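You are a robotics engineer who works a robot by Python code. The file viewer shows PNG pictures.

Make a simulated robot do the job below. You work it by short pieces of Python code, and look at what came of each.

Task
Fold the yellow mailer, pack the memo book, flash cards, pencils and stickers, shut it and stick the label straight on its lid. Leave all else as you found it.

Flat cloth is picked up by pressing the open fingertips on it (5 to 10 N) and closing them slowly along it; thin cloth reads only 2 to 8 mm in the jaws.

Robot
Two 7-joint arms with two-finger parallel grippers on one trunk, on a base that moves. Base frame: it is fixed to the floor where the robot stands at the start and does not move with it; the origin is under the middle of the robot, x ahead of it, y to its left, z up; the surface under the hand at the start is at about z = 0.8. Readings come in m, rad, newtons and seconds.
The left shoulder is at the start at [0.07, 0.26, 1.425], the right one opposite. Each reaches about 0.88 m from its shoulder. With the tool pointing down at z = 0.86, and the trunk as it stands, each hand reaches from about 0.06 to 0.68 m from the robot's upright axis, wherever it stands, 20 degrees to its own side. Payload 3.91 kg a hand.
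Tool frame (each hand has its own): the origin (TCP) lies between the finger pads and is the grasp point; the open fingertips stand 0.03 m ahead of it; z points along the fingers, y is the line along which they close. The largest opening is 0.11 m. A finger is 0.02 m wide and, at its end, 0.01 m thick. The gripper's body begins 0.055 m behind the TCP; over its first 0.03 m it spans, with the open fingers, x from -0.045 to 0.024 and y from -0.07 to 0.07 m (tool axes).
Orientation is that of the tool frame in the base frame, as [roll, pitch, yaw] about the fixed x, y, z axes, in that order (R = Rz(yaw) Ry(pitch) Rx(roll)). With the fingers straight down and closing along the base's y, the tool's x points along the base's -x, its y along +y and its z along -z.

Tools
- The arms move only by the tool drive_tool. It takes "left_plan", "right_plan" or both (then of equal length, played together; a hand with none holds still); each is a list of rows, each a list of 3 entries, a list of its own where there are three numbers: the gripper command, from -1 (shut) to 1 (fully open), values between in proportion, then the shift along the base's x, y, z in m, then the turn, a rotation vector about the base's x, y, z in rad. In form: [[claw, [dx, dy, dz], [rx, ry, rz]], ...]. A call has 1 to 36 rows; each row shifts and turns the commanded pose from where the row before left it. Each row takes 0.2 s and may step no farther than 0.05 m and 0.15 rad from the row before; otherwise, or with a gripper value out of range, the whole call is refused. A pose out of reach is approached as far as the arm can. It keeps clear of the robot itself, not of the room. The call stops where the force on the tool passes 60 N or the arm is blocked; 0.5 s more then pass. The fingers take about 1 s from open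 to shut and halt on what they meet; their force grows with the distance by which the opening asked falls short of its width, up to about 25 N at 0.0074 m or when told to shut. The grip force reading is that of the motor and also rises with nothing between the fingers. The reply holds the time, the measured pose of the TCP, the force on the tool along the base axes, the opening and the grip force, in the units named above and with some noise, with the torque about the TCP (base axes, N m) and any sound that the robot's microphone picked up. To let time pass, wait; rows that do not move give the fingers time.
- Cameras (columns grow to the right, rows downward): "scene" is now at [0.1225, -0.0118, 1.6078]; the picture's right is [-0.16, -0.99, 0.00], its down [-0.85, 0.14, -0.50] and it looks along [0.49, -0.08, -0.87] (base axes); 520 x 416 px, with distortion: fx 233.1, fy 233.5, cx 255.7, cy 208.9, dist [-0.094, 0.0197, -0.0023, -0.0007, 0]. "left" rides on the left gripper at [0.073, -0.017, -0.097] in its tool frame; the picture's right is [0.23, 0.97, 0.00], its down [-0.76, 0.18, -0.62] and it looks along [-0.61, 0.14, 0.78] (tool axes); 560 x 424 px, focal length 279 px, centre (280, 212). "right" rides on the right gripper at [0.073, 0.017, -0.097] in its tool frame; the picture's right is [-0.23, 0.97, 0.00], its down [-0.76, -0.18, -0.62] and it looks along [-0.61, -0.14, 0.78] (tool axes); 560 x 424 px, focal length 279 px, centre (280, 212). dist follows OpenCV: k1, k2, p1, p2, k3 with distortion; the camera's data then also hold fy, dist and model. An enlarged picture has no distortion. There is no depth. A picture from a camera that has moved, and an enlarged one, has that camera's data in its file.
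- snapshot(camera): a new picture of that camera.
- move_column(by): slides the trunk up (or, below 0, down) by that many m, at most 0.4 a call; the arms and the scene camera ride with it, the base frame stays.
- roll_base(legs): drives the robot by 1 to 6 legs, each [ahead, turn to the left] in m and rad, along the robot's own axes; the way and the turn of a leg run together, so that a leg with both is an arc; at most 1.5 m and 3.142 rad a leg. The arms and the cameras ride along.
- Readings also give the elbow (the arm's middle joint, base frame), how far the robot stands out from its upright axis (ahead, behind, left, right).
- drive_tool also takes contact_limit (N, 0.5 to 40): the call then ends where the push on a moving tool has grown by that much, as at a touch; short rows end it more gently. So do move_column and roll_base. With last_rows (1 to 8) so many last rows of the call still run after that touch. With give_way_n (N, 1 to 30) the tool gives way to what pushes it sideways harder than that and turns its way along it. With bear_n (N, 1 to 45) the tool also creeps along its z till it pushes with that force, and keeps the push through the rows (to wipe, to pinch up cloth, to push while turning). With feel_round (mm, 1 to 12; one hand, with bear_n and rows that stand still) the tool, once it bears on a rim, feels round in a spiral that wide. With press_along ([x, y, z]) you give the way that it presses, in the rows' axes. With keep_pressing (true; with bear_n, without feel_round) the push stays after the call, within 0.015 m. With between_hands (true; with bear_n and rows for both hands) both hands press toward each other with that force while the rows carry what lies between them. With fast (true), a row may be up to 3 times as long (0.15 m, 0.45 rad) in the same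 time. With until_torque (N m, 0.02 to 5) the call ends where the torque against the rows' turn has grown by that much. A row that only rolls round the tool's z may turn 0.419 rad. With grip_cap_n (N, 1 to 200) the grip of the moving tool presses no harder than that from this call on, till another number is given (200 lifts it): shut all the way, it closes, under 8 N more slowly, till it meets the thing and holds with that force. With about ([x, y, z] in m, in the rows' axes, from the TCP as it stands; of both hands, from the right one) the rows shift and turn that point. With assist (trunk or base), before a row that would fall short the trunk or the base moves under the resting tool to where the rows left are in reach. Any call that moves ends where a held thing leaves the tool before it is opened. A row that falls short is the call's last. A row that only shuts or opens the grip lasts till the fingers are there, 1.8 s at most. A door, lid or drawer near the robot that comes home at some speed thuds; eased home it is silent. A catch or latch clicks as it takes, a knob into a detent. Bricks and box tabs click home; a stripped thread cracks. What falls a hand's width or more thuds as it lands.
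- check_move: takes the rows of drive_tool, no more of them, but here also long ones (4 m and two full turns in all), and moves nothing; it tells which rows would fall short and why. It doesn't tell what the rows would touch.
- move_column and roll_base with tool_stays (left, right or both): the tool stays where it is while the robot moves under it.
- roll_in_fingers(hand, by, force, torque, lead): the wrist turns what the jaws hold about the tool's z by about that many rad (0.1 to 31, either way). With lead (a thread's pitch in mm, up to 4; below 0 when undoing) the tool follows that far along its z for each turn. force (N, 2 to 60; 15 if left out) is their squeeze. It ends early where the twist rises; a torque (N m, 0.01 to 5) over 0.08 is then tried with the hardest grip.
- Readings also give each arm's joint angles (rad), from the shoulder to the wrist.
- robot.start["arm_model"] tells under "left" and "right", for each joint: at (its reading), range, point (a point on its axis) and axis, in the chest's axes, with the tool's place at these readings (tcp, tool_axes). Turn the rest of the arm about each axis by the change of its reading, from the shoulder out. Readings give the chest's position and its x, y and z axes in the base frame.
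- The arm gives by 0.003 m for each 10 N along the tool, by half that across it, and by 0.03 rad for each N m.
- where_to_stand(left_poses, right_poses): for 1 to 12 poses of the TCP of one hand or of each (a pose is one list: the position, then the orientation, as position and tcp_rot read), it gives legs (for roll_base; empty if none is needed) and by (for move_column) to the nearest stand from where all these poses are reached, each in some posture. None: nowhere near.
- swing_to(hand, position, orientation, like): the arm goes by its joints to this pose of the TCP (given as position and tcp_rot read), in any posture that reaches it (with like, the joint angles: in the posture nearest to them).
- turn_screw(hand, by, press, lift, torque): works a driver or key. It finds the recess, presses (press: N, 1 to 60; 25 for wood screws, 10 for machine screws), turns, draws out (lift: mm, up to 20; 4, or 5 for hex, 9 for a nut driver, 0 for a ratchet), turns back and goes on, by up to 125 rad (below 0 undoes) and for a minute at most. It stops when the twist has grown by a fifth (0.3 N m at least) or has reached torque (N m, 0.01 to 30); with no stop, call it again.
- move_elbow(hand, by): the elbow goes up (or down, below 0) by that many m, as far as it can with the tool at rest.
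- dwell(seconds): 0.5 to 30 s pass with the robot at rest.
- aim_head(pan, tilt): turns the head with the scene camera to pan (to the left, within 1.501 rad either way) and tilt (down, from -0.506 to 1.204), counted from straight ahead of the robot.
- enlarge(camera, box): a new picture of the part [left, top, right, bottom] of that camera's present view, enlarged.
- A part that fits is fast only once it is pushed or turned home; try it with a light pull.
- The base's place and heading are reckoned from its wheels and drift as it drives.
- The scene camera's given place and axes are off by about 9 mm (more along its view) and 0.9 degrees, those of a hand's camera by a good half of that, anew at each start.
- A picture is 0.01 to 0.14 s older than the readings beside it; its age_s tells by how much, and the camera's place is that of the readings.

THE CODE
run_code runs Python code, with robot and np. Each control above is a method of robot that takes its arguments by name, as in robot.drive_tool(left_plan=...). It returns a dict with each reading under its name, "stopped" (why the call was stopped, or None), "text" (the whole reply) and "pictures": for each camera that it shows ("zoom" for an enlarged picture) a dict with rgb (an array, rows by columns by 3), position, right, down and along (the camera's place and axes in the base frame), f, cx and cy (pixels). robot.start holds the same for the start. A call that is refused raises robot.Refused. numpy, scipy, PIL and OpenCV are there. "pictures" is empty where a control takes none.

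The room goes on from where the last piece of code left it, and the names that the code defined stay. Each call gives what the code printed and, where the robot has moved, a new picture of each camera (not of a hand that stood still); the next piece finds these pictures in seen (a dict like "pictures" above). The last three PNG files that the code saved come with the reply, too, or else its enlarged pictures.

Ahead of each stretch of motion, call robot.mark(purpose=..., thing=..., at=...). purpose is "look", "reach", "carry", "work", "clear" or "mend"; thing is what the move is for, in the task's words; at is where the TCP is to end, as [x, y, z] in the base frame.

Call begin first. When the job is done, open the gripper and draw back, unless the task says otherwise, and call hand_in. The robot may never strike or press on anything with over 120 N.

Request:
begin()

```text
The code runs in /workdir/runs/start0.
clock: 0.0
left_position: [0.4315, 0.4208, 0.9256]
left_tcp_rot: [-3.141, 0.0, -3.142]
left_ft_force: [0.6, -0.3, 0.9]
left_ft_torque: [0.02, -0.02, 0.01]
left_opening: 0.1098
left_gripper_force: 0.1
left_joint angles: [1.162, 0.963, -1.824, 1.635, -0.99, -0.265, 2.194]
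left_elbow: [0.2862, 0.5554, 1.323]
right_position: [0.4123, -0.408, 0.9993]
right_tcp_rot: [-3.141, 0.001, 3.14]
right_ft_force: [-0.3, 0.4, 0.3]
right_ft_torque: [0.02, 0.02, 0.02]
right_opening: 0.1097
right_gripper_force: 0.1
right_joint angles: [0.958, 1.042, -1.278, 1.869, -1.415, -0.356, 2.327]
right_elbow: [0.2496, -0.5724, 1.3074]
trunk travel left (down, up): [-0.935, 0.005]
robot x, y, heading: [0.0041, 0.0008, 0.003]
stands out: [0.502, 0.284, 0.629, 0.648]
chest position: [0.0013, 0.0012, 1.4242]
chest axes: [[1.0, 0.0, -0.0002], [0.0, 1.0, 0.0], [0.0002, 0.0, 1.0]]
head pan, tilt: [-0.162, 1.045]
at 0 s; pictures: scene, right, left
```

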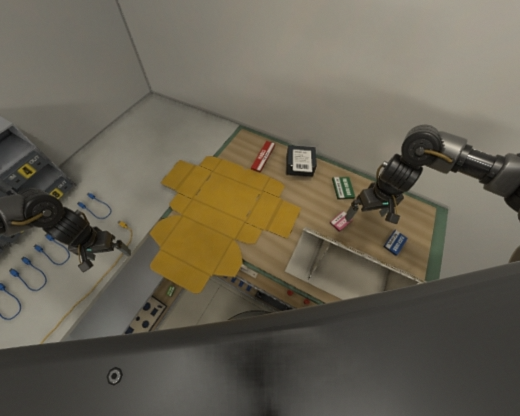

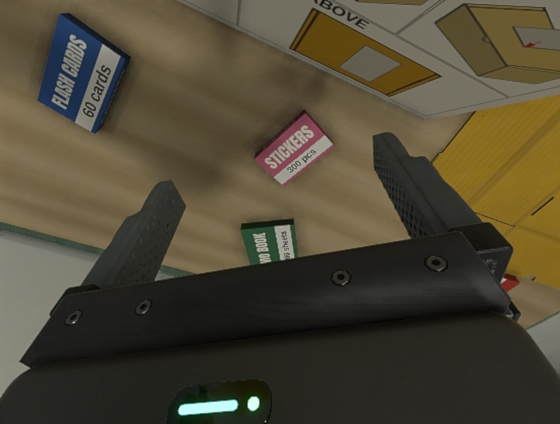

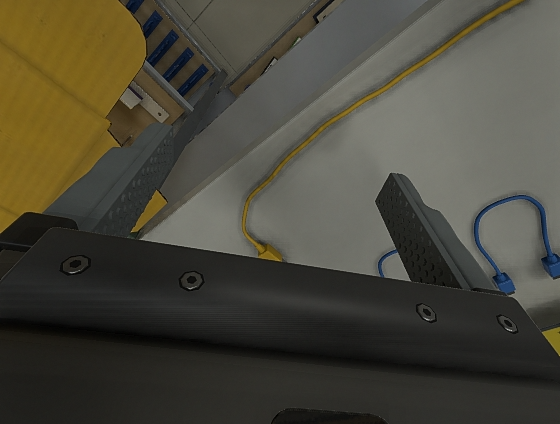

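```python
import os
print(os.getcwd())
print(robot.start.keys())
for k,v in robot.start['pictures'].items():
    print(k,{a:b for a,b in v.items() if a!='rgb'})
print(robot.start['arm_model'])
z1=robot.enlarge(camera='scene',box=[130,130,330,310])
z2=robot.enlarge(camera='scene',box=[240,120,440,280])
z3=robot.enlarge(camera='scene',box=[270,210,440,320])
print({a:b for a,b in z1['pictures']['zoom'].items() if a!='rgb'})
print(z1['text'])
```

```text
/workdir/runs/start0
dict_keys(['stopped', 'text', 'clock', 'left_position', 'left_tcp_rot', 'left_ft_force', 'left_ft_torque', 'left_opening', 'left_gripper_force', 'left_joint angles', 'left_elbow', 'right_position', 'right_tcp_rot', 'right_ft_force', 'right_ft_torque', 'right_opening', 'right_gripper_force', 'right_joint angles', 'right_elbow', 'trunk travel left (down, up)', 'robot x, y, heading', 'stands out', 'chest position', 'chest axes', 'head pan, tilt', 'pictures', 'arm_model'])
scene {'position': array([ 0.1225, -0.0118,  1.6078]), 'right': array([-0.1611, -0.9869,  0.    ]), 'down': array([-0.8541,  0.1394, -0.501 ]), 'along': array([ 0.4945, -0.0807, -0.8654]), 'f': 233.1, 'cx': 255.7, 'cy': 208.9, 'fy': 233.5, 'dist': array([-0.094 ,  0.0197, -0.0023, -0.0007,  0.    ]), 'model': 'radial', 'age_s': 0.125}
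right {'position': array([ 0.3394, -0.3897,  1.0978]), 'right': array([ 2.283e-01,  9.736e-01, -4.000e-04]), 'down': array([ 0.7612, -0.1782,  0.6235]), 'along': array([ 0.6069, -0.1426, -0.7818]), 'f': 278.8, 'cx': 280.0, 'cy': 212.0, 'age_s': 0.119}
left {'position': array([0.3601, 0.4038, 1.0233]), 'right': array([-2.281e-01,  9.737e-01,  5.000e-04]), 'down': array([0.7622, 0.1783, 0.6224]), 'along': array([ 0.6059,  0.1424, -0.7828]), 'f': 278.8, 'cx': 280.0, 'cy': 212.0, 'age_s': 0.137}
{'left': {'at': [1.16221, 0.96377, -1.82474, 1.63555, -0.98908, -0.26477, 2.19405], 'range': [[-1.15192, 2.96706], [-0.40143, 2.56563], [-2.56563, 2.56563], [0.03491, 2.51327], [-1.46608, 1.46608], [-2.00713, 2.00713], [-3.00197, 3.00197]], 'point': [[0.0698, 0.1878, 0.0001], [0.0698, 0.2602, 0.0001], [0.1292, 0.3534, -0.0256], [0.2874, 0.5538, -0.1026], [0.4429, 0.4379, -0.2338], [0.4311, 0.4215, -0.3086], [0.4311, 0.4215, -0.3636]], 'axis': [[0.0, -1.0, 0.0], [0.3971, 0.0, 0.9178], [-0.5235, -0.8213, 0.2265], [-0.5737, 0.1433, -0.8064], [-0.5632, -0.7839, 0.2614], [-0.8121, 0.5835, 0.0001], [-0.0001, -0.0002, 1.0]], 'slides': [False, False, False, False, False, False, False], 'tcp': [0.4311, 0.4215, -0.4986], 'tool_axes': [[-1.0, -0.0003, -0.0001], [-0.0003, 1.0, 0.0002], [0.0001, 0.0002, -1.0]]}, 'right': {'at': [0.95731, 1.04179, -1.27828, 1.86925, -1.41599, -0.35605, 2.32635], 'range': [[-1.15192, 2.96706], [-0.40143, 2.56563], [-2.56563, 2.56563], [0.03491, 2.51327], [-1.46608, 1.46608], [-2.00713, 2.00713], [-3.00197, 3.00197]], 'point': [[0.0698, -0.1878, 0.0001], [0.0698, -0.2601, 0.0001], [0.1166, -0.3582, -0.0329], [0.2521, -0.5718, -0.1173], [0.4306, -0.4269, -0.1615], [0.4121, -0.4072, -0.2342], [0.4122, -0.4072, -0.2892]], 'axis': [[0.0, -1.0, 0.0], [-0.5756, 0.0, -0.8177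], [0.4127, -0.8633, -0.2905], [0.3475, -0.1455, 0.9263], [0.642, -0.6831, -0.3482], [0.7288, 0.6847, 0.0006], [0.0007, 0.0, -1.0]], 'slides': [False, False, False, False, False, False, False], 'tcp': [0.4123, -0.4072, -0.4242], 'tool_axes': [[-1.0, 0.0014, -0.0007], [0.0014, 1.0, 0.0], [0.0007, 0.0, -1.0]]}}
{'position': array([ 0.1225, -0.0118,  1.6078]), 'right': array([-0.1611, -0.9869,  0.    ]), 'down': array([-0.8541,  0.1394, -0.501 ]), 'along': array([ 0.4945, -0.0807, -0.8654]), 'f': 519.0, 'cx': 321.1, 'cy': 181.1, 'age_s': 0.125}
2.23 times; it has an f, cx and cy of its own
at 0 s; pictures: 002_zoom.png, 003_zoom.png, 004_zoom.png
```

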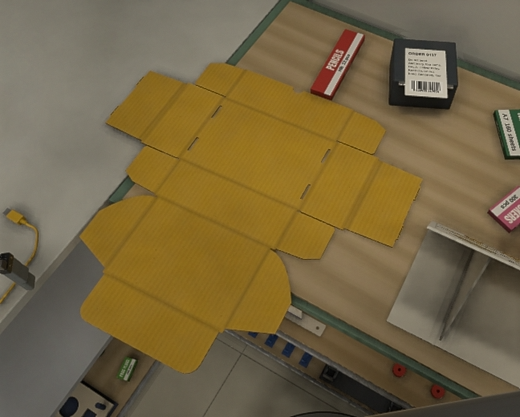

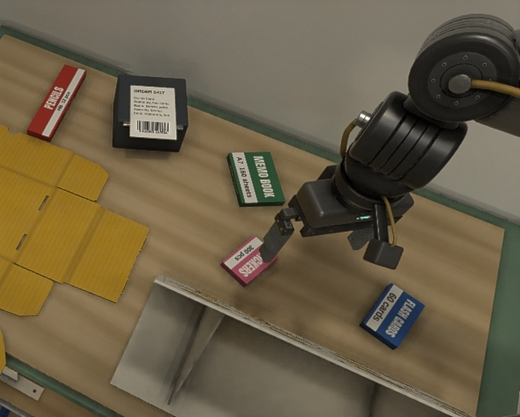

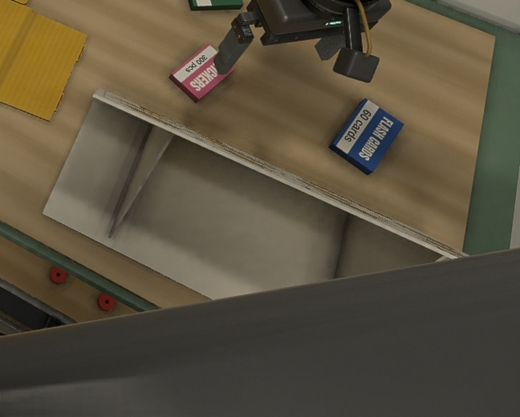

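```python
from PIL import Image
import cv2
def save(p,name,scale=1,rot=0):
    im=Image.fromarray(p['rgb'] if isinstance(p,dict) else p)
    if scale!=1: im=im.resize((int(im.width*scale),int(im.height*scale)),Image.LANCZOS)
    if rot: im=im.rotate(rot,expand=True)
    im.save(name)
a=robot.enlarge(camera='right',box=[240,0,560,160])
save(a['pictures']['zoom'],'a.png',2)
b=robot.enlarge(camera='scene',box=[150,140,310,300])
save(b['pictures']['zoom'],'b.png',2)
print(b['pictures']['zoom']['rgb'].shape)
```

```text
(417, 520, 3)
at 0 s; pictures: a.png, b.png
```

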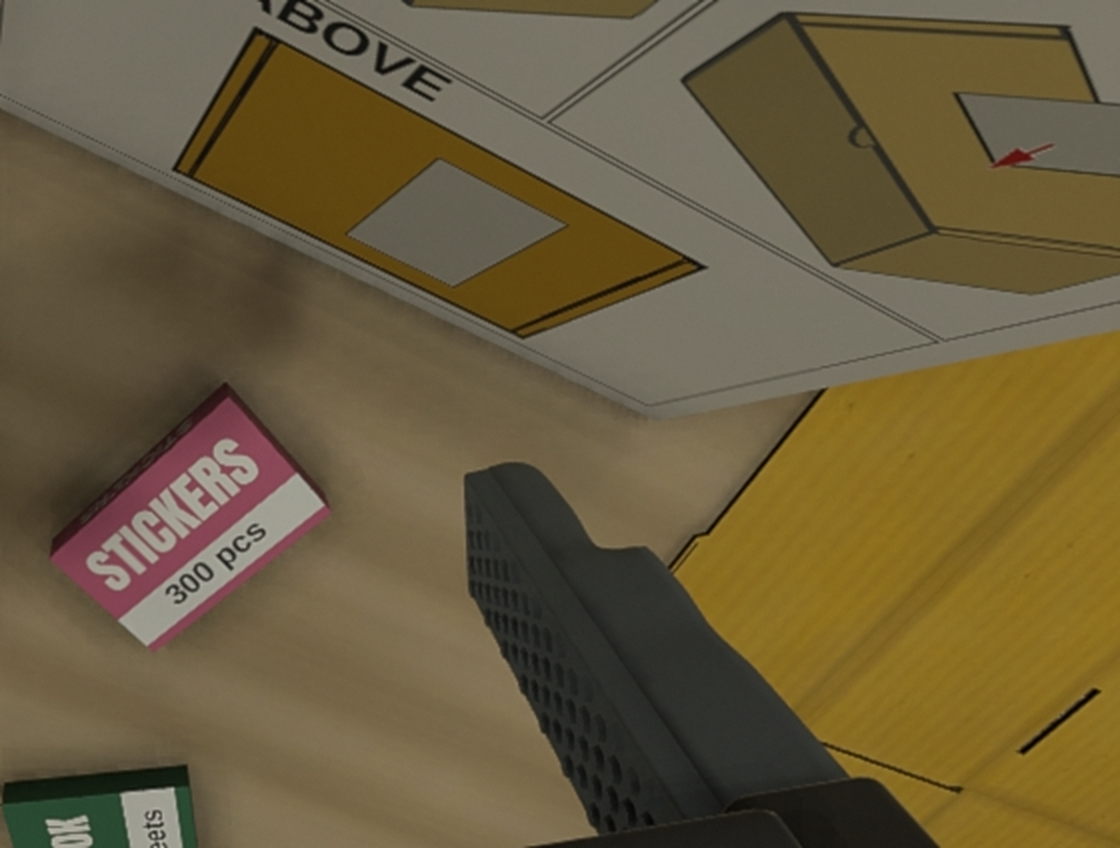

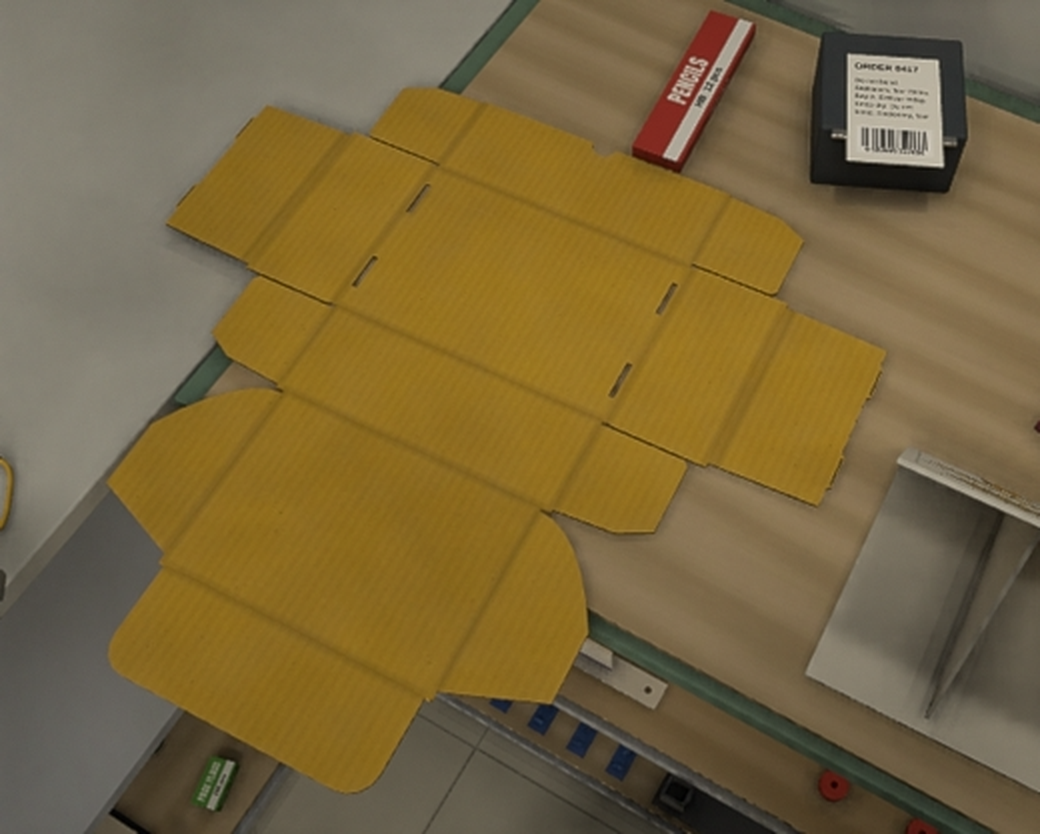

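```python
from scipy.spatial.transform import Rotation as Rot
def proj(p,P):
    P=np.asarray(P,float); d=P-p['position']
    x=d@p['right']; y=d@p['down']; z=d@p['along']
    x=x/z; y=y/z
    if 'dist' in p and p['dist'] is not None:
        k1,k2,p1,p2,k3=p['dist']; r2=x*x+y*y
        s=1+k1*r2+k2*r2*r2+k3*r2**3
        x,y=x*s+2*p1*x*y+p2*(r2+2*x*x), y*s+p1*(r2+2*y*y)+2*p2*x*y
    return np.stack([p['f']*x+p['cx'],p.get('fy',p['f'])*y+p['cy']],-1), z
def ray(p,u,v):
    if 'dist' in p:
        K=np.array([[p['f'],0,p['cx']],[0,p.get('fy',p['f']),p['cy']],[0,0,1]])
        x,y=cv2.undistortPoints(np.array([[[u,v]]],float),K,np.array(p['dist']))[0,0]
    else:
        x=(u-p['cx'])/p['f']; y=(v-p['cy'])/p['f']
    d=p['along']+x*p['right']+y*p['down']
    return d/np.linalg.norm(d)
def onz(p,u,v,z):
    d=ray(p,u,v); t=(z-p['position'][2])/d[2]
    return p['position']+t*d
def planeview(p,O,ex,ey,xr,yr,res):
    # picture columns along ex, rows along -ey
    xs=np.arange(xr[0],xr[1],res); ys=np.arange(yr[1],yr[0],-res)
    X,Y=np.meshgrid(xs,ys)
    P=np.asarray(O)+X[...,None]*np.asarray(ex)+Y[...,None]*np.asarray(ey)
    uv,z=proj(p,P)
    uv[z<=0.005]=-100
    return cv2.remap(p['rgb'],uv[...,0].astype('f4'),uv[...,1].astype('f4'),cv2.INTER_CUBIC)
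def grid(im,xr,yr,res,step=0.05,col=(0,255,255),al=0.35):
    im=im.copy(); ov=im.copy()
    for x in np.arange(np.ceil(xr[0]/step)*step,xr[1],step):
        c=int(round((x-xr[0])/res)); cv2.line(ov,(c,0),(c,im.shape[0]),col,1)
        cv2.putText(im,'%.2f'%x,(c+2,12),0,0.4,col,1);cv2.putText(ov,'%.2f'%x,(c+2,12),0,0.4,col,1)
    for y in np.arange(np.ceil(yr[0]/step)*step,yr[1],step):
        r=int(round((yr[1]-y)/res)); cv2.line(ov,(0,r),(im.shape[1],r),col,1)
        cv2.putText(im,'%.2f'%y,(2,r-2),0,0.4,col,1);cv2.putText(ov,'%.2f'%y,(2,r-2),0,0.4,col,1)
    return cv2.addWeighted(im,1-al,ov,al,0)
S0=robot.start['pictures']['scene']
# columns: -y ; rows: x up
xr=(-0.6,0.95); yr=(0.0,1.1)
im=planeview(S0,[0,0,0.8],[0,-1,0],[1,0,0],xr,yr,0.00125)
save(grid(im,xr,yr,0.00125,0.1),'a.png')
```

```text
at 0 s; pictures: a.png
```

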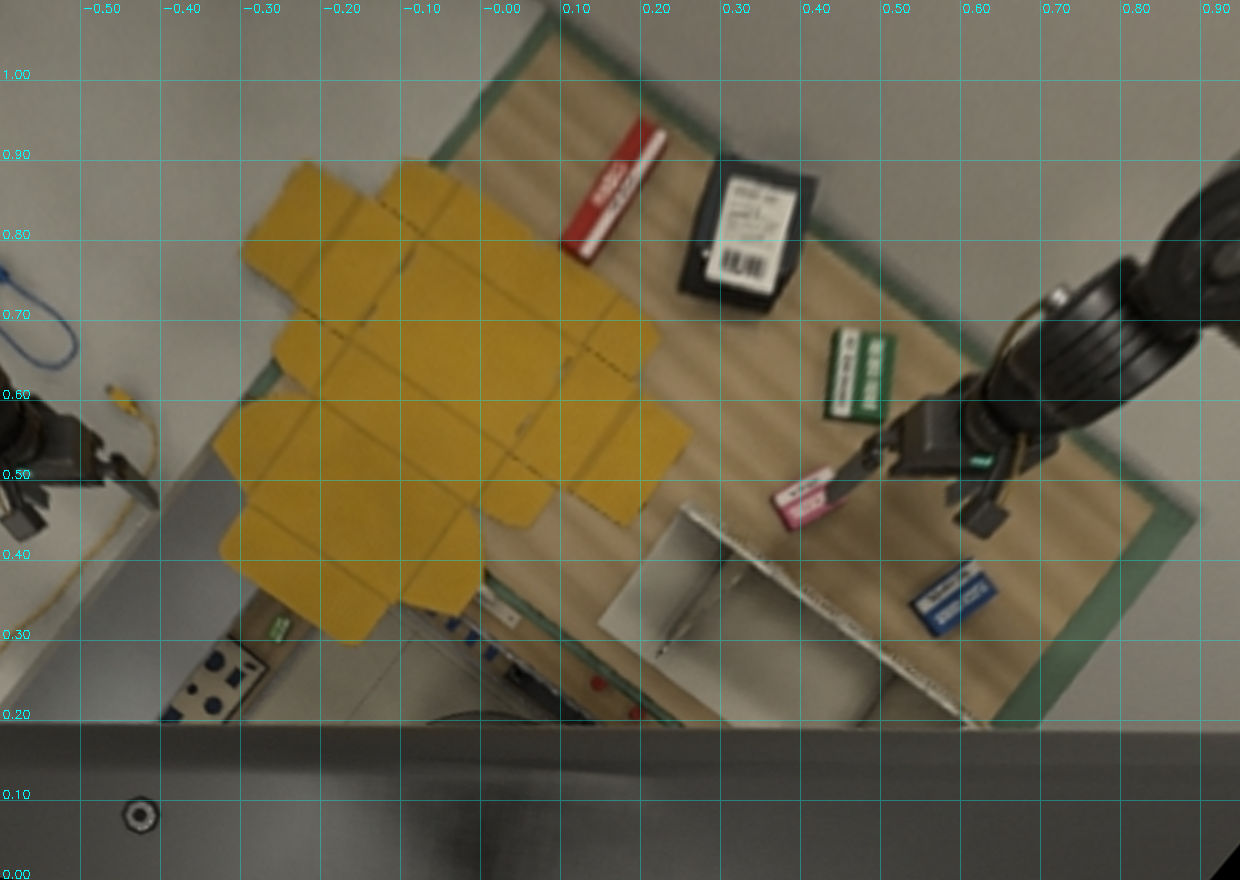

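```python
def tiles(cam,box,w=90,h=72,ov=12):
    out=[]
    x=box[0]
    while True:
        y=box[1]
        while True:
            out.append(robot.enlarge(camera=cam,box=[int(x),int(y),int(x+w),int(y+h)])['pictures']['zoom'])
            if y+h>=box[3]: break
            y=min(y+h-ov,box[3]-h)
        if x+w>=box[2]: break
        x=min(x+w-ov,box[2]-w)
    return out
def mosaic(ps,O,ex,ey,xr,yr,res):
    xs=np.arange(xr[0],xr[1],res); ys=np.arange(yr[1],yr[0],-res)
    X,Y=np.meshgrid(xs,ys)
    P=np.asarray(O)+X[...,None]*np.asarray(ex)+Y[...,None]*np.asarray(ey)
    acc=np.zeros(X.shape+(3,)); W=np.zeros(X.shape)
    for p in ps:
        uv,z=proj(p,P); h,w=p['rgb'].shape[:2]
        wt=np.clip(np.minimum(np.minimum(uv[...,0]-2,w-3-uv[...,0]),np.minimum(uv[...,1]-2,h-3-uv[...,1])),0,40)*(z>0)
        im=cv2.remap(p['rgb'],uv[...,0].astype('f4'),uv[...,1].astype('f4'),cv2.INTER_CUBIC)
        acc+=im*wt[...,None]; W+=wt
    return (acc/np.maximum(W,1e-6)[...,None]).astype('u1')
T0=tiles('scene',[130,120,450,320])
print(len(T0))
th=np.radians(-35)
ey=np.array([np.cos(th),np.sin(th),0]); ex=np.array([np.sin(th),-np.cos(th),0])
xr=(-0.85,0.55); yr=(0.1,1.0)
im=mosaic(T0,[0,0,0.8],ex,ey,xr,yr,0.001)
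save(grid(im,xr,yr,0.001,0.1,al=0.2),'a.png')
```

```text
16
at 0 s; pictures: a.png
```

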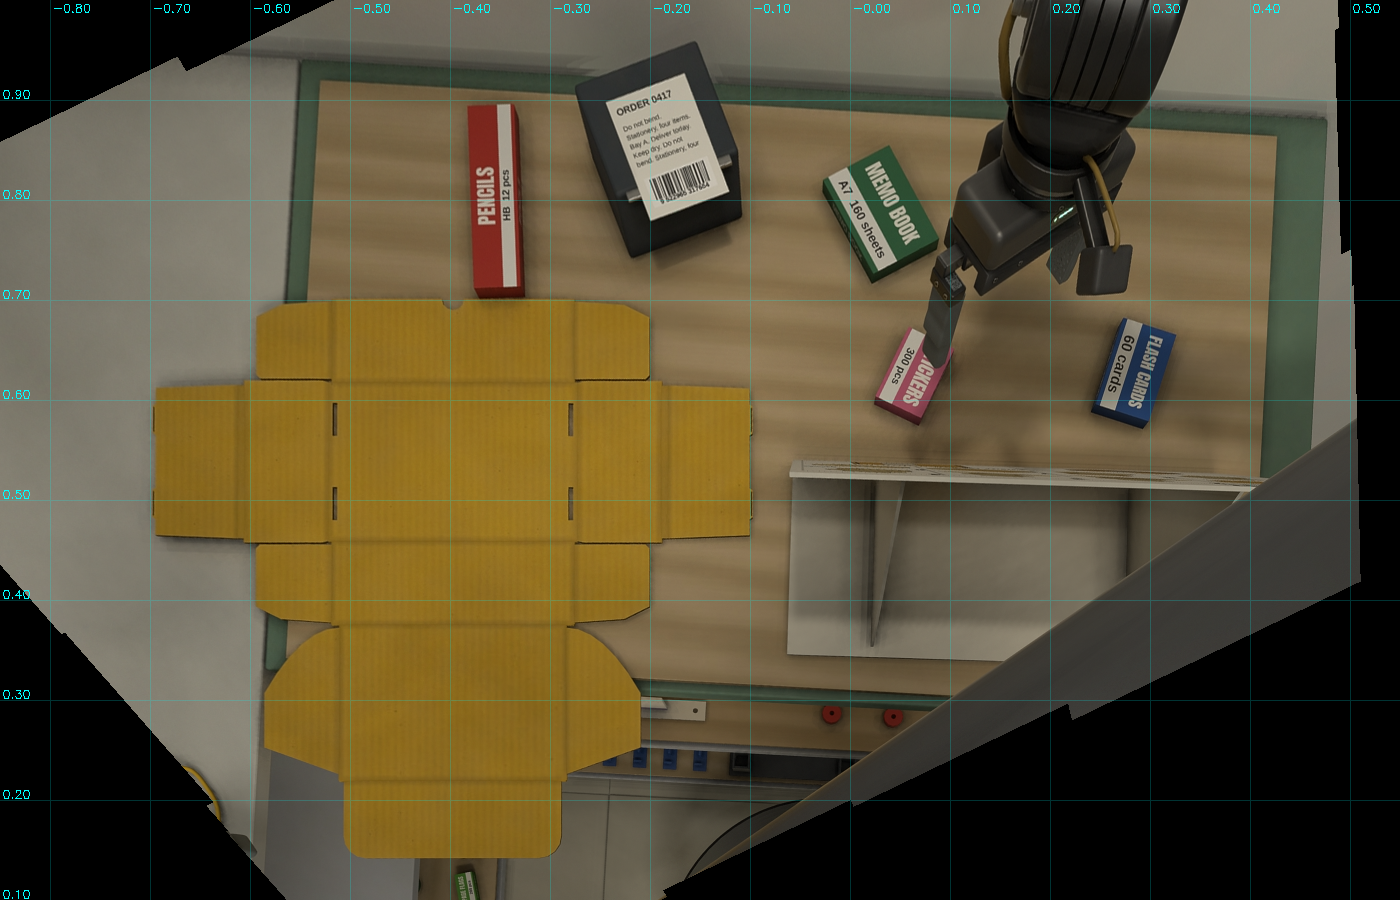

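```python
R0=robot.start['pictures']['right']; L0=robot.start['pictures']['left']
def toT(P):
    P=np.asarray(P,float); return np.stack([P@ex,P@ey,P[...,2]],-1)
def fromT(q):
    q=np.asarray(q,float); return q[...,0:1]*ex+q[...,1:2]*ey+q[...,2:3]*np.array([0,0,1.])
def tri(obs):
    A=np.zeros((3,3)); b=np.zeros(3)
    for p,u,v in obs:
        d=ray(p,u,v); M=np.eye(3)-np.outer(d,d); A+=M; b+=M@p['position']
    X=np.linalg.solve(A,b)
    return X,[float(np.linalg.norm(np.cross(X-p['position'],ray(p,u,v)))) for p,u,v in obs]
TR=tiles('right',[0,0,560,300],w=200,h=150,ov=20)
TL=tiles('left',[0,0,560,300],w=200,h=150,ov=20)
xr=(-0.85,0.55); yr=(0.1,1.0)
im=mosaic(TR,[0,0,0.8],ex,ey,xr,yr,0.001)
save(grid(im,xr,yr,0.001,0.1,al=0.2),'a.png')
im=mosaic(TL,[0,0,0.8],ex,ey,xr,yr,0.001)
save(grid(im,xr,yr,0.001,0.1,al=0.2),'b.png')
print(toT(R0['position']),toT(L0['position']),toT(S0['position']))
```

```text
[0.12455171 0.50154294 1.0978    ] [-0.53731847  0.06336649  1.0233    ] [-0.06059712  0.10711433  1.6078    ]
at 0 s; pictures: a.png, b.png
```

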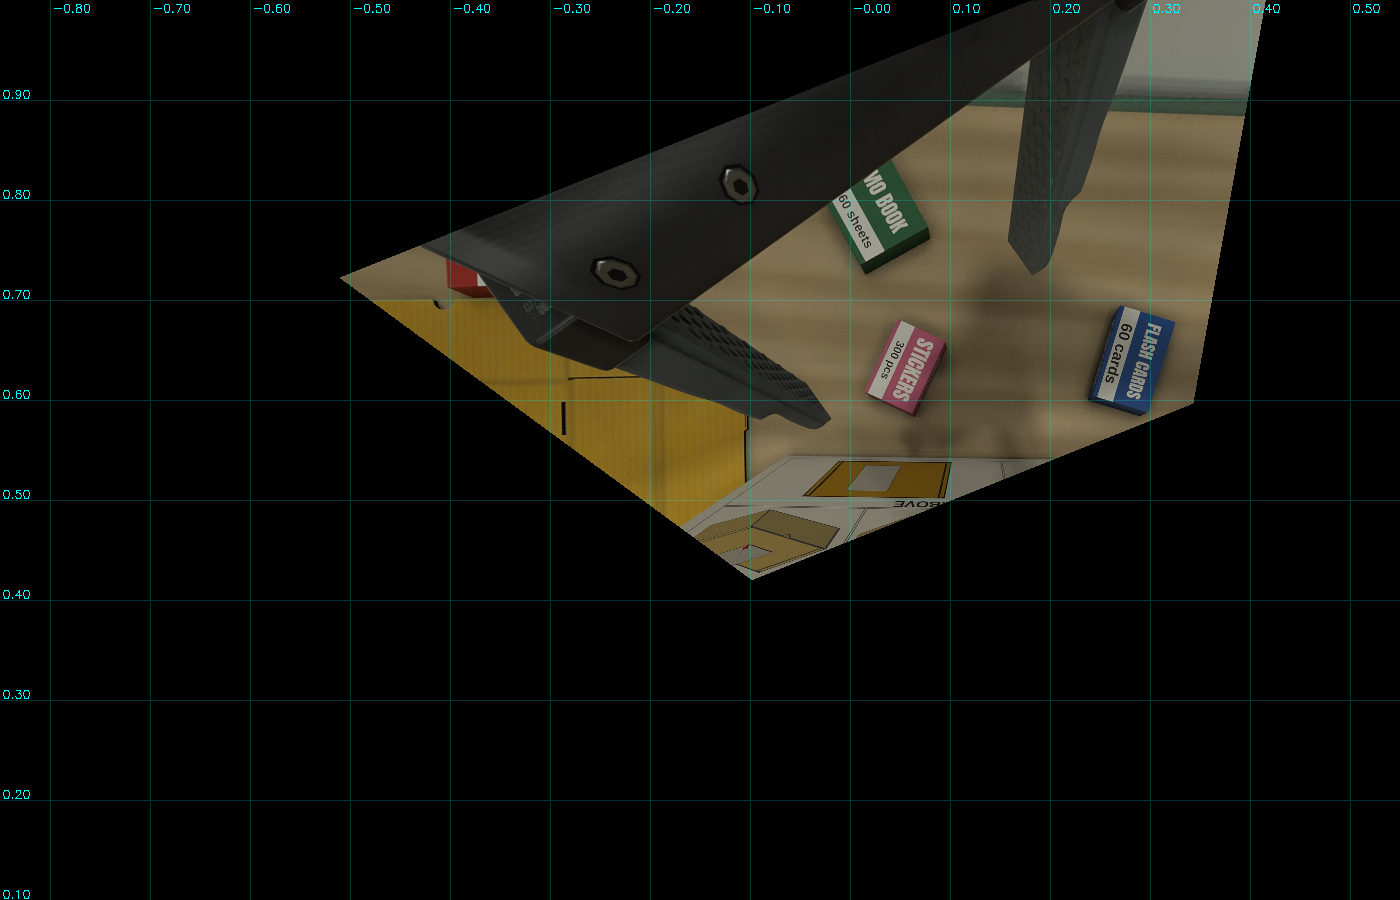

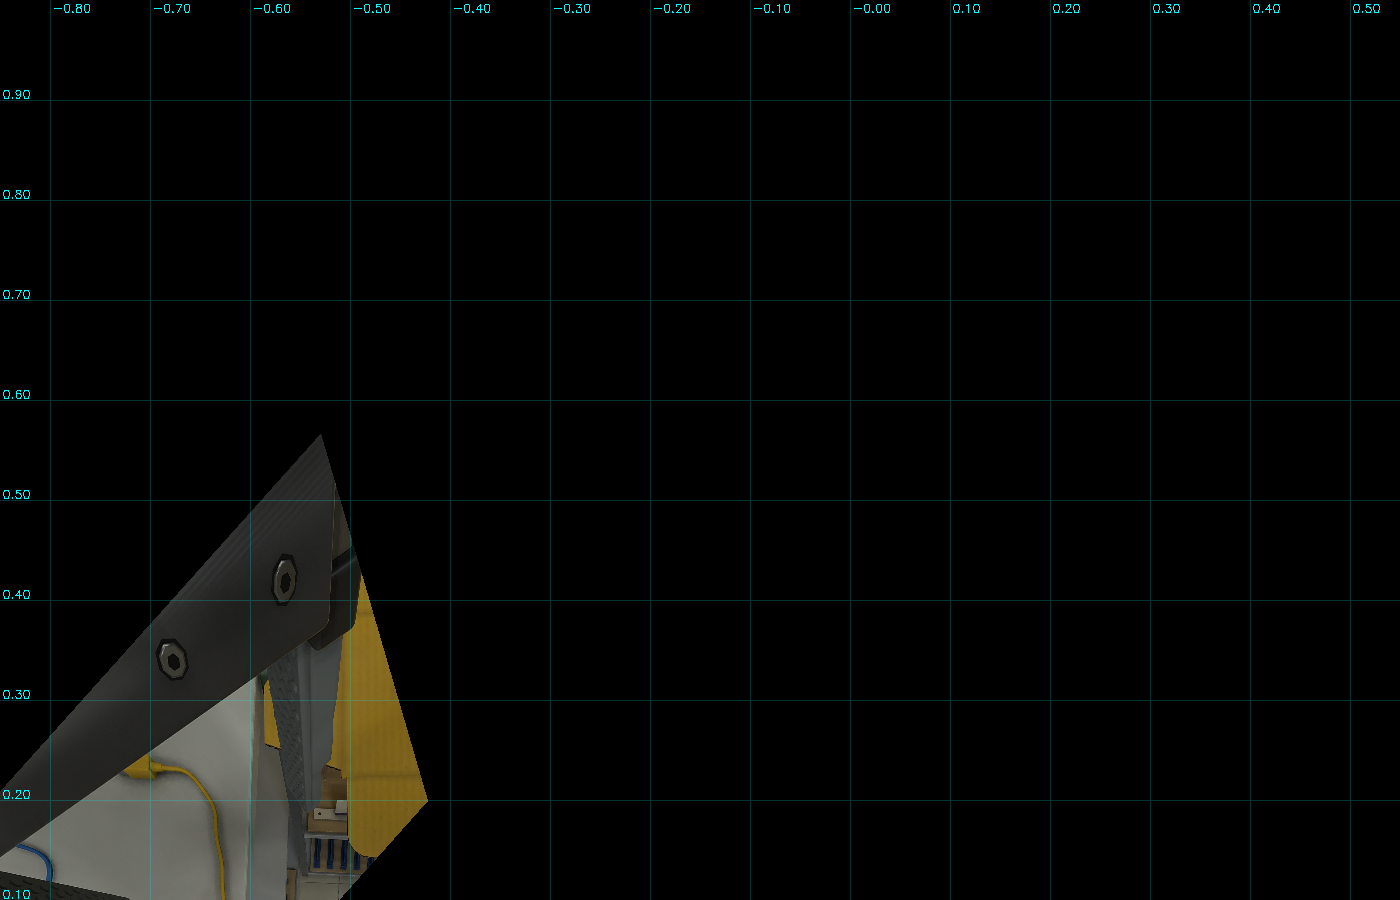

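```python
from scipy.spatial.transform import Slerp
from scipy.optimize import least_squares
AM=robot.start['arm_model']
last=dict(robot.start)
def upd(r):
    for k,v in r.items():
        if k!='pictures': last[k]=v
    return r
def Rof(h): return Rot.from_euler('xyz',last[h+'_tcp_rot']).as_matrix()
def Pof(h): return np.array(last[h+'_position'],float)
def fk(h,q,chest=None,cax=None):
    m=AM[h]; R=np.eye(3); t=np.zeros(3); pts=[]
    for i in range(7):
        p=np.array(m['point'][i]); a=np.array(m['axis'][i]); a=a/np.linalg.norm(a)
        pts.append(R@p+t)
        Ri=Rot.from_rotvec(a*(q[i]-m['at'][i])).as_matrix()
        t=R@(p-Ri@p)+t; R=R@Ri
    pts.append(R@np.array(m['tcp'])+t); Rt=R@np.array(m['tool_axes']).T
    C=np.array(last['chest position']) if chest is None else np.array(chest)
    A=np.array(last['chest axes']).T if cax is None else cax
    return np.array(pts)@A.T+C, A@Rt
def ik(h,P,R,q0=None,chest=None,cax=None,w=0.01):
    q0=np.array(last[h+'_joint angles'] if q0 is None else q0); rg=np.array(AM[h]['range'])
    def f(q):
        pts,Rt=fk(h,q,chest,cax)
        return np.r_[(pts[-1]-P)*3,Rot.from_matrix(Rt@R.T).as_rotvec(),w*(q-q0)]
    s=least_squares(f,np.clip(q0,rg[:,0]+0.031,rg[:,1]-0.031),bounds=(rg[:,0]+0.03,rg[:,1]-0.03))
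    return s.x,np.linalg.norm(s.fun[:6])
def unit(v): v=np.asarray(v,float); return v/np.linalg.norm(v)
def ori(z,x):
    # tool axes from finger direction z and camera side x (table frame)
    z=unit(fromT(z)); x=fromT(x); x=unit(x-z*(x@z)); return np.stack([x,np.cross(z,x),z],1)
CAM={}
for h in ('left','right'):
    p=robot.start['pictures'][h]; R=Rof(h)
    CAM[h]=dict(position=R.T@(p['position']-Pof(h)),right=R.T@p['right'],down=R.T@p['down'],along=R.T@p['along'])
def camat(h,P,R):
    c=CAM[h]; return dict(position=P+R@c['position'],right=R@c['right'],down=R@c['down'],along=R@c['along'],f=278.8,cx=280,cy=212)
mask=np.ones((424,560),'u1')
cv2.fillPoly(mask,[np.array([[0,424],[0,380],[50,295],[160,178],[187,200],[155,278],[415,238],[372,165],[380,130],[430,158],[510,228],[520,320],[560,380],[560,424]])],0)
gs,gt=np.meshgrid(np.linspace(0,1,22),np.linspace(0,1,16))
B=fromT(np.stack([-0.06+0.42*gs,0.545-0.148*gt,0.8+0.257*gt],-1).reshape(-1,3))
nb=fromT([0,0.866,0.5])
res=[]
rng=np.random.default_rng(0)
for i in range(30000):
    yaw=rng.uniform(-1.2,2.0); tb=rng.uniform(0,0.7); ts=rng.uniform(-0.3,0.3)
    R=ori([np.sin(ts),-np.sin(tb),-np.cos(tb)],[np.sin(yaw),-np.cos(yaw),0])
    q=np.array([rng.uniform(0.0,0.3),rng.uniform(0.5,0.72),rng.uniform(1.1,1.25)])
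    c=camat('right',fromT(q),R); uv,z=proj(c,B)
    ok=(z>0)&(uv[:,0]>0)&(uv[:,0]<559)&(uv[:,1]>0)&(uv[:,1]<423)
    vis=mask[np.clip(uv[:,1],0,423).astype(int),np.clip(uv[:,0],0,559).astype(int)]*ok
    res.append((vis.mean(),yaw,tb,ts,*q))
res=np.array(sorted(res,reverse=True))
np.set_printoptions(precision=3,suppress=True,linewidth=160)
for r in res[:25]:
    R=ori([np.sin(r[3]),-np.sin(r[2]),-np.cos(r[2])],[np.sin(r[1]),-np.cos(r[1]),0])
    q,e=ik('right',fromT(r[4:]),R)
    print(r,q,round(e,3))
```

```text
[ 1.     0.994  0.549 -0.095  0.298  0.517  1.244] [-0.127  1.971 -0.185  1.896 -1.436  0.773  1.354] 0.001
[1.    0.296 0.539 0.152 0.014 0.541 1.245] [ 2.025  0.692 -2.164  1.726 -1.436  0.827  2.752] 0.0
[0.997 1.966 0.695 0.084 0.28  0.713 1.248] [ 1.997  0.978 -2.536  1.217 -1.436  0.737  0.331] 0.417
[ 0.994  0.087  0.379 -0.234  0.179  0.511  1.216] [-0.26   1.946  0.02   2.168 -1.014  0.578  2.783] 0.001
[0.994 0.084 0.57  0.133 0.006 0.577 1.242] [ 2.025  0.6   -2.303  1.514 -1.436  0.93   2.796] 0.001
[ 0.991  0.121  0.552 -0.152  0.118  0.582  1.241] [ 2.136  1.06  -2.265  1.695 -1.436  0.805  2.518] 0.001
[ 0.989  0.282  0.361 -0.177  0.209  0.52   1.241] [-0.132  1.948 -0.015  2.129 -1.179  0.63   2.504] 0.001
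[ 0.989  0.259  0.3   -0.198  0.246  0.513  1.235] [ 0.358  1.785 -0.325  2.148 -1.436  0.541  2.424] 0.001
[0.989 0.243 0.569 0.087 0.072 0.561 1.218] [ 2.015  0.835 -2.242  1.704 -1.436  0.787  2.619] 0.0
[0.986 0.467 0.533 0.083 0.036 0.519 1.246] [ 2.007  0.842 -2.042  1.887 -1.436  0.762  2.628] 0.0
[ 0.986  0.393  0.49  -0.271  0.204  0.523  1.238] [-0.21   1.942 -0.019  2.022 -1.132  0.77   2.274] 0.001
[0.986 0.301 0.59  0.271 0.016 0.575 1.234] [ 2.033  0.485 -2.459  1.481 -1.436  0.994  2.534] 0.001
[0.986 0.249 0.303 0.214 0.    0.522 1.232] [ 2.013  0.653 -2.1    1.837 -1.436  0.624  2.972] 0.07
[0.986 0.182 0.67  0.014 0.019 0.602 1.245] [ 2.019  0.594 -2.434  1.344 -1.436  1.112  2.387] 0.001
[0.986 0.163 0.64  0.168 0.006 0.572 1.234] [ 2.004  0.539 -2.38   1.463 -1.436  1.018  2.656] 0.001
[ 0.986  0.115  0.588 -0.242  0.158  0.561  1.234] [ 2.228  1.215 -2.342  1.775 -1.436  0.808  2.437] 0.001
[ 0.986  0.068  0.316 -0.018  0.035  0.501  1.243] [ 2.005  0.951 -1.97   1.94  -1.436  0.6    2.972] 0.173
[0.986 0.016 0.562 0.099 0.02  0.57  1.247] [ 2.042  0.679 -2.254  1.591 -1.436  0.889  2.902] 0.0
[ 0.983  1.185  0.646 -0.131  0.291  0.569  1.248] [-0.537  2.265 -0.274  1.654 -1.014  1.118  1.108] 0.001
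[0.983 0.452 0.606 0.162 0.04  0.531 1.211] [ 1.942  0.754 -2.161  1.749 -1.436  0.797  2.525] 0.0
[ 0.983  0.356  0.424 -0.215  0.186  0.502  1.213] [ 2.512  1.439 -2.487  2.147 -1.436  0.563  2.458] 0.002
[0.983 0.319 0.488 0.268 0.018 0.523 1.181] [ 1.86   0.666 -2.101  1.781 -1.436  0.649  2.877] 0.0
[0.983 0.21  0.498 0.248 0.007 0.508 1.247] [ 2.04   0.624 -2.171  1.798 -1.436  0.826  2.972] 0.042
[ 0.983  0.101  0.637 -0.274  0.247  0.591  1.224] [ 2.221  1.23  -2.536  1.549 -1.436  0.849  2.123] 0.131
[ 0.98   1.604  0.697 -0.026  0.293  0.603  1.236] [-0.791  2.471 -0.442  1.529 -0.565  1.284  0.928] 0.001
at 0 s; pictures: none, as the robot has not moved
```

```python
def rows_from(h,way,claw=None,step=0.04,rstep=0.12,n=None,P0=None,R0_=None):
    """way: list of (P,R[,claw]) in the base frame; returns rows"""
    P=Pof(h) if P0 is None else P0; R=Rof(h) if R0_ is None else R0_
    rows=[]
    for w in way:
        Pn,Rn=np.asarray(w[0],float),w[1]
        c=w[2] if len(w)>2 and w[2] is not None else claw
        rv=Rot.from_matrix(Rn@R.T).as_rotvec(); d=Pn-P
        k=w[3] if len(w)>3 else max(1,int(np.ceil(max(np.linalg.norm(d)/step,np.linalg.norm(rv)/rstep)-1e-6)))
        rows+=[[float(c),(d/k).tolist(),(rv/k).tolist()] for _ in range(k)]
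        P,R=Pn,Rn
    return rows
def show(r):
    upd(r)
    print('stopped:',r['stopped'],'clock',r.get('clock'))
    for h in ('left','right'):
        if h+'_position' in r:
            print(h,'T',np.round(toT(r[h+'_position']),4),'F_T',toT(r[h+'_ft_force']),'open',r[h+'_opening'],'gf',r[h+'_gripper_force'],'q',r[h+'_joint angles'])
    for l in r['text'].split('\n'):
        if not any(l.startswith(s) for s in ('clock','left_pos','left_tcp','left_ft','left_open','left_grip','left_joint','left_elb','right_pos','right_tcp','right_ft','right_open','right_grip','right_joint','right_elb','trunk','robot x','stands','chest','head')): print('  >',l)
    return r
Rl=ori([0.1,-np.sin(0.55),-np.cos(0.55)],[np.sin(0.45),-np.cos(0.45),0])
Pl=fromT([0.05,0.55,1.22])
rows=rows_from('right',[(Pl,Rl)],claw=1)
c=robot.check_move(right_plan=rows); print(c['text'])
```

```text
every row is in reach
at 0 s; pictures: scene
```

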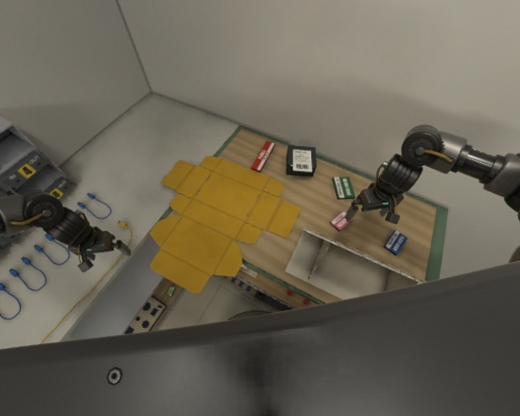

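```python
robot.mark(purpose='look',thing='folding instructions for the yellow mailer',at=Pl.tolist())
r=show(robot.drive_tool(right_plan=rows))
TB=tiles('right',[0,0,560,300],w=140,h=106,ov=16)
im=mosaic(TB,fromT([0.36,0.545,0.8]),-ex,fromT([0,-0.5,0.866]),(-0.03,0.46),(-0.02,0.33),0.0003)
save(im,'a.png')
```

```text
stopped: None clock 1.7
left T [-0.593  0.112  0.925] F_T [-0.344  0.491  0.   ] open 0.1098 gf 0.0 q [1.155, 0.958, -1.826, 1.625, -0.981, -0.265, 2.189]
right T [0.049 0.549 1.222] F_T [0.213 0.393 0.2  ] open 0.1097 gf 0.1 q [1.946, 0.822, -2.1, 1.731, -1.478, 0.742, 2.473]
  > right joints allow a turn about the tool's z of: [0.524, -5.585]
at 2 s; pictures: scene, right, a.png
```

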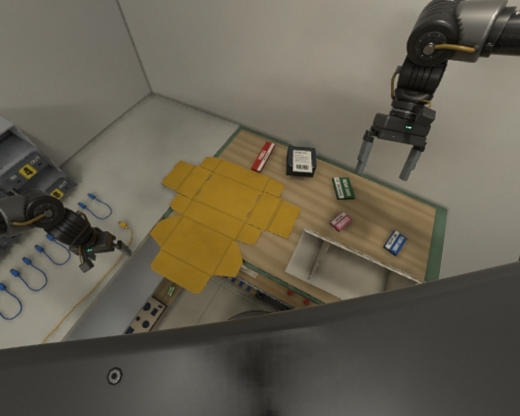

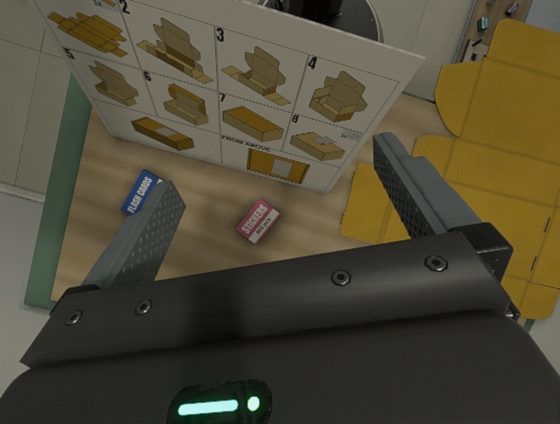

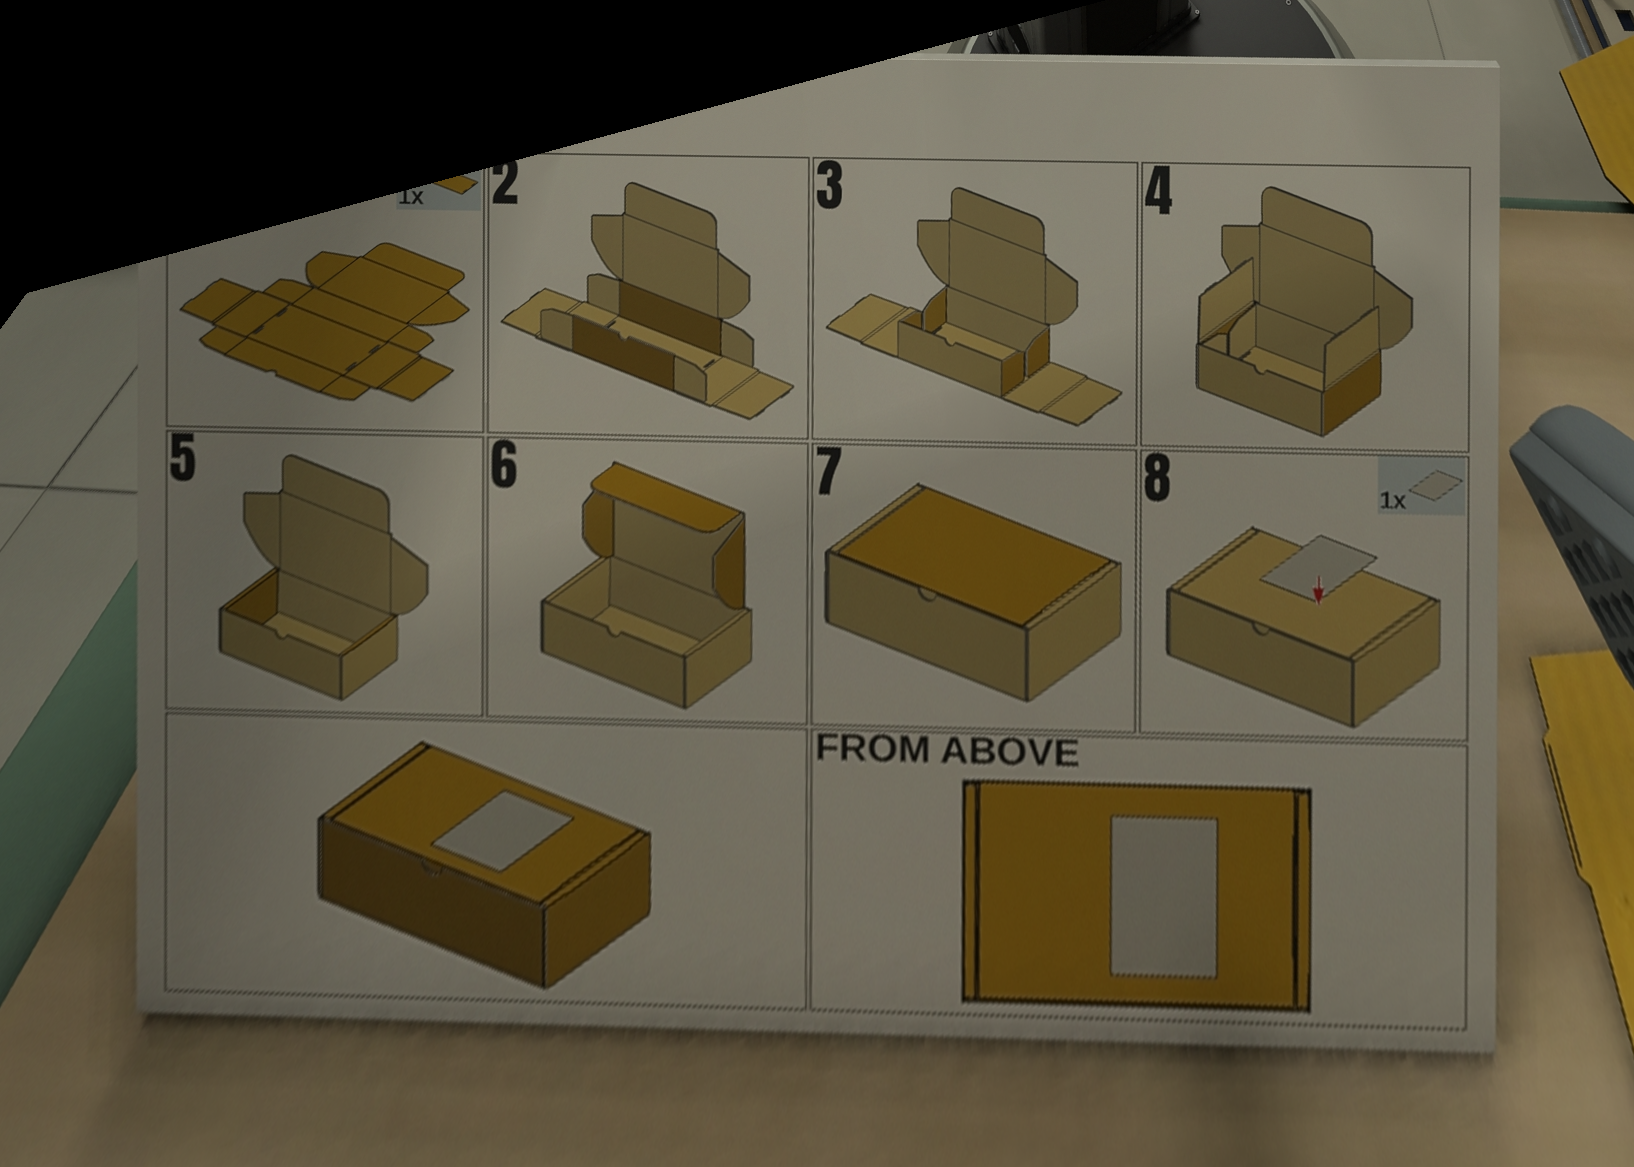

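```python
TS=tiles('scene',[340,0,500,200],w=80,h=64,ov=12)
P=Pof('right'); R=Rof('right')
xr=(-0.15,0.15); yr=(-0.05,0.33)
im=mosaic(TS,P,R[:,1],-R[:,2],xr,yr,0.0004)
save(grid(im,xr,yr,0.0004,0.02,al=0.2),'a.png')
TSl=tiles('scene',[0,180,150,290],w=80,h=64,ov=12)
z=robot.enlarge(camera='scene',box=[20,190,140,286])['pictures']['zoom']; save(z,'b.png',2)
z=robot.enlarge(camera='right',box=[360,120,520,250])['pictures']['zoom']; save(z,'c.png',2)
print(R.T@(S0['position']-P))
```

```text
[ 0.474  0.347 -0.107]
at 2 s; pictures: a.png, b.png, c.png
```

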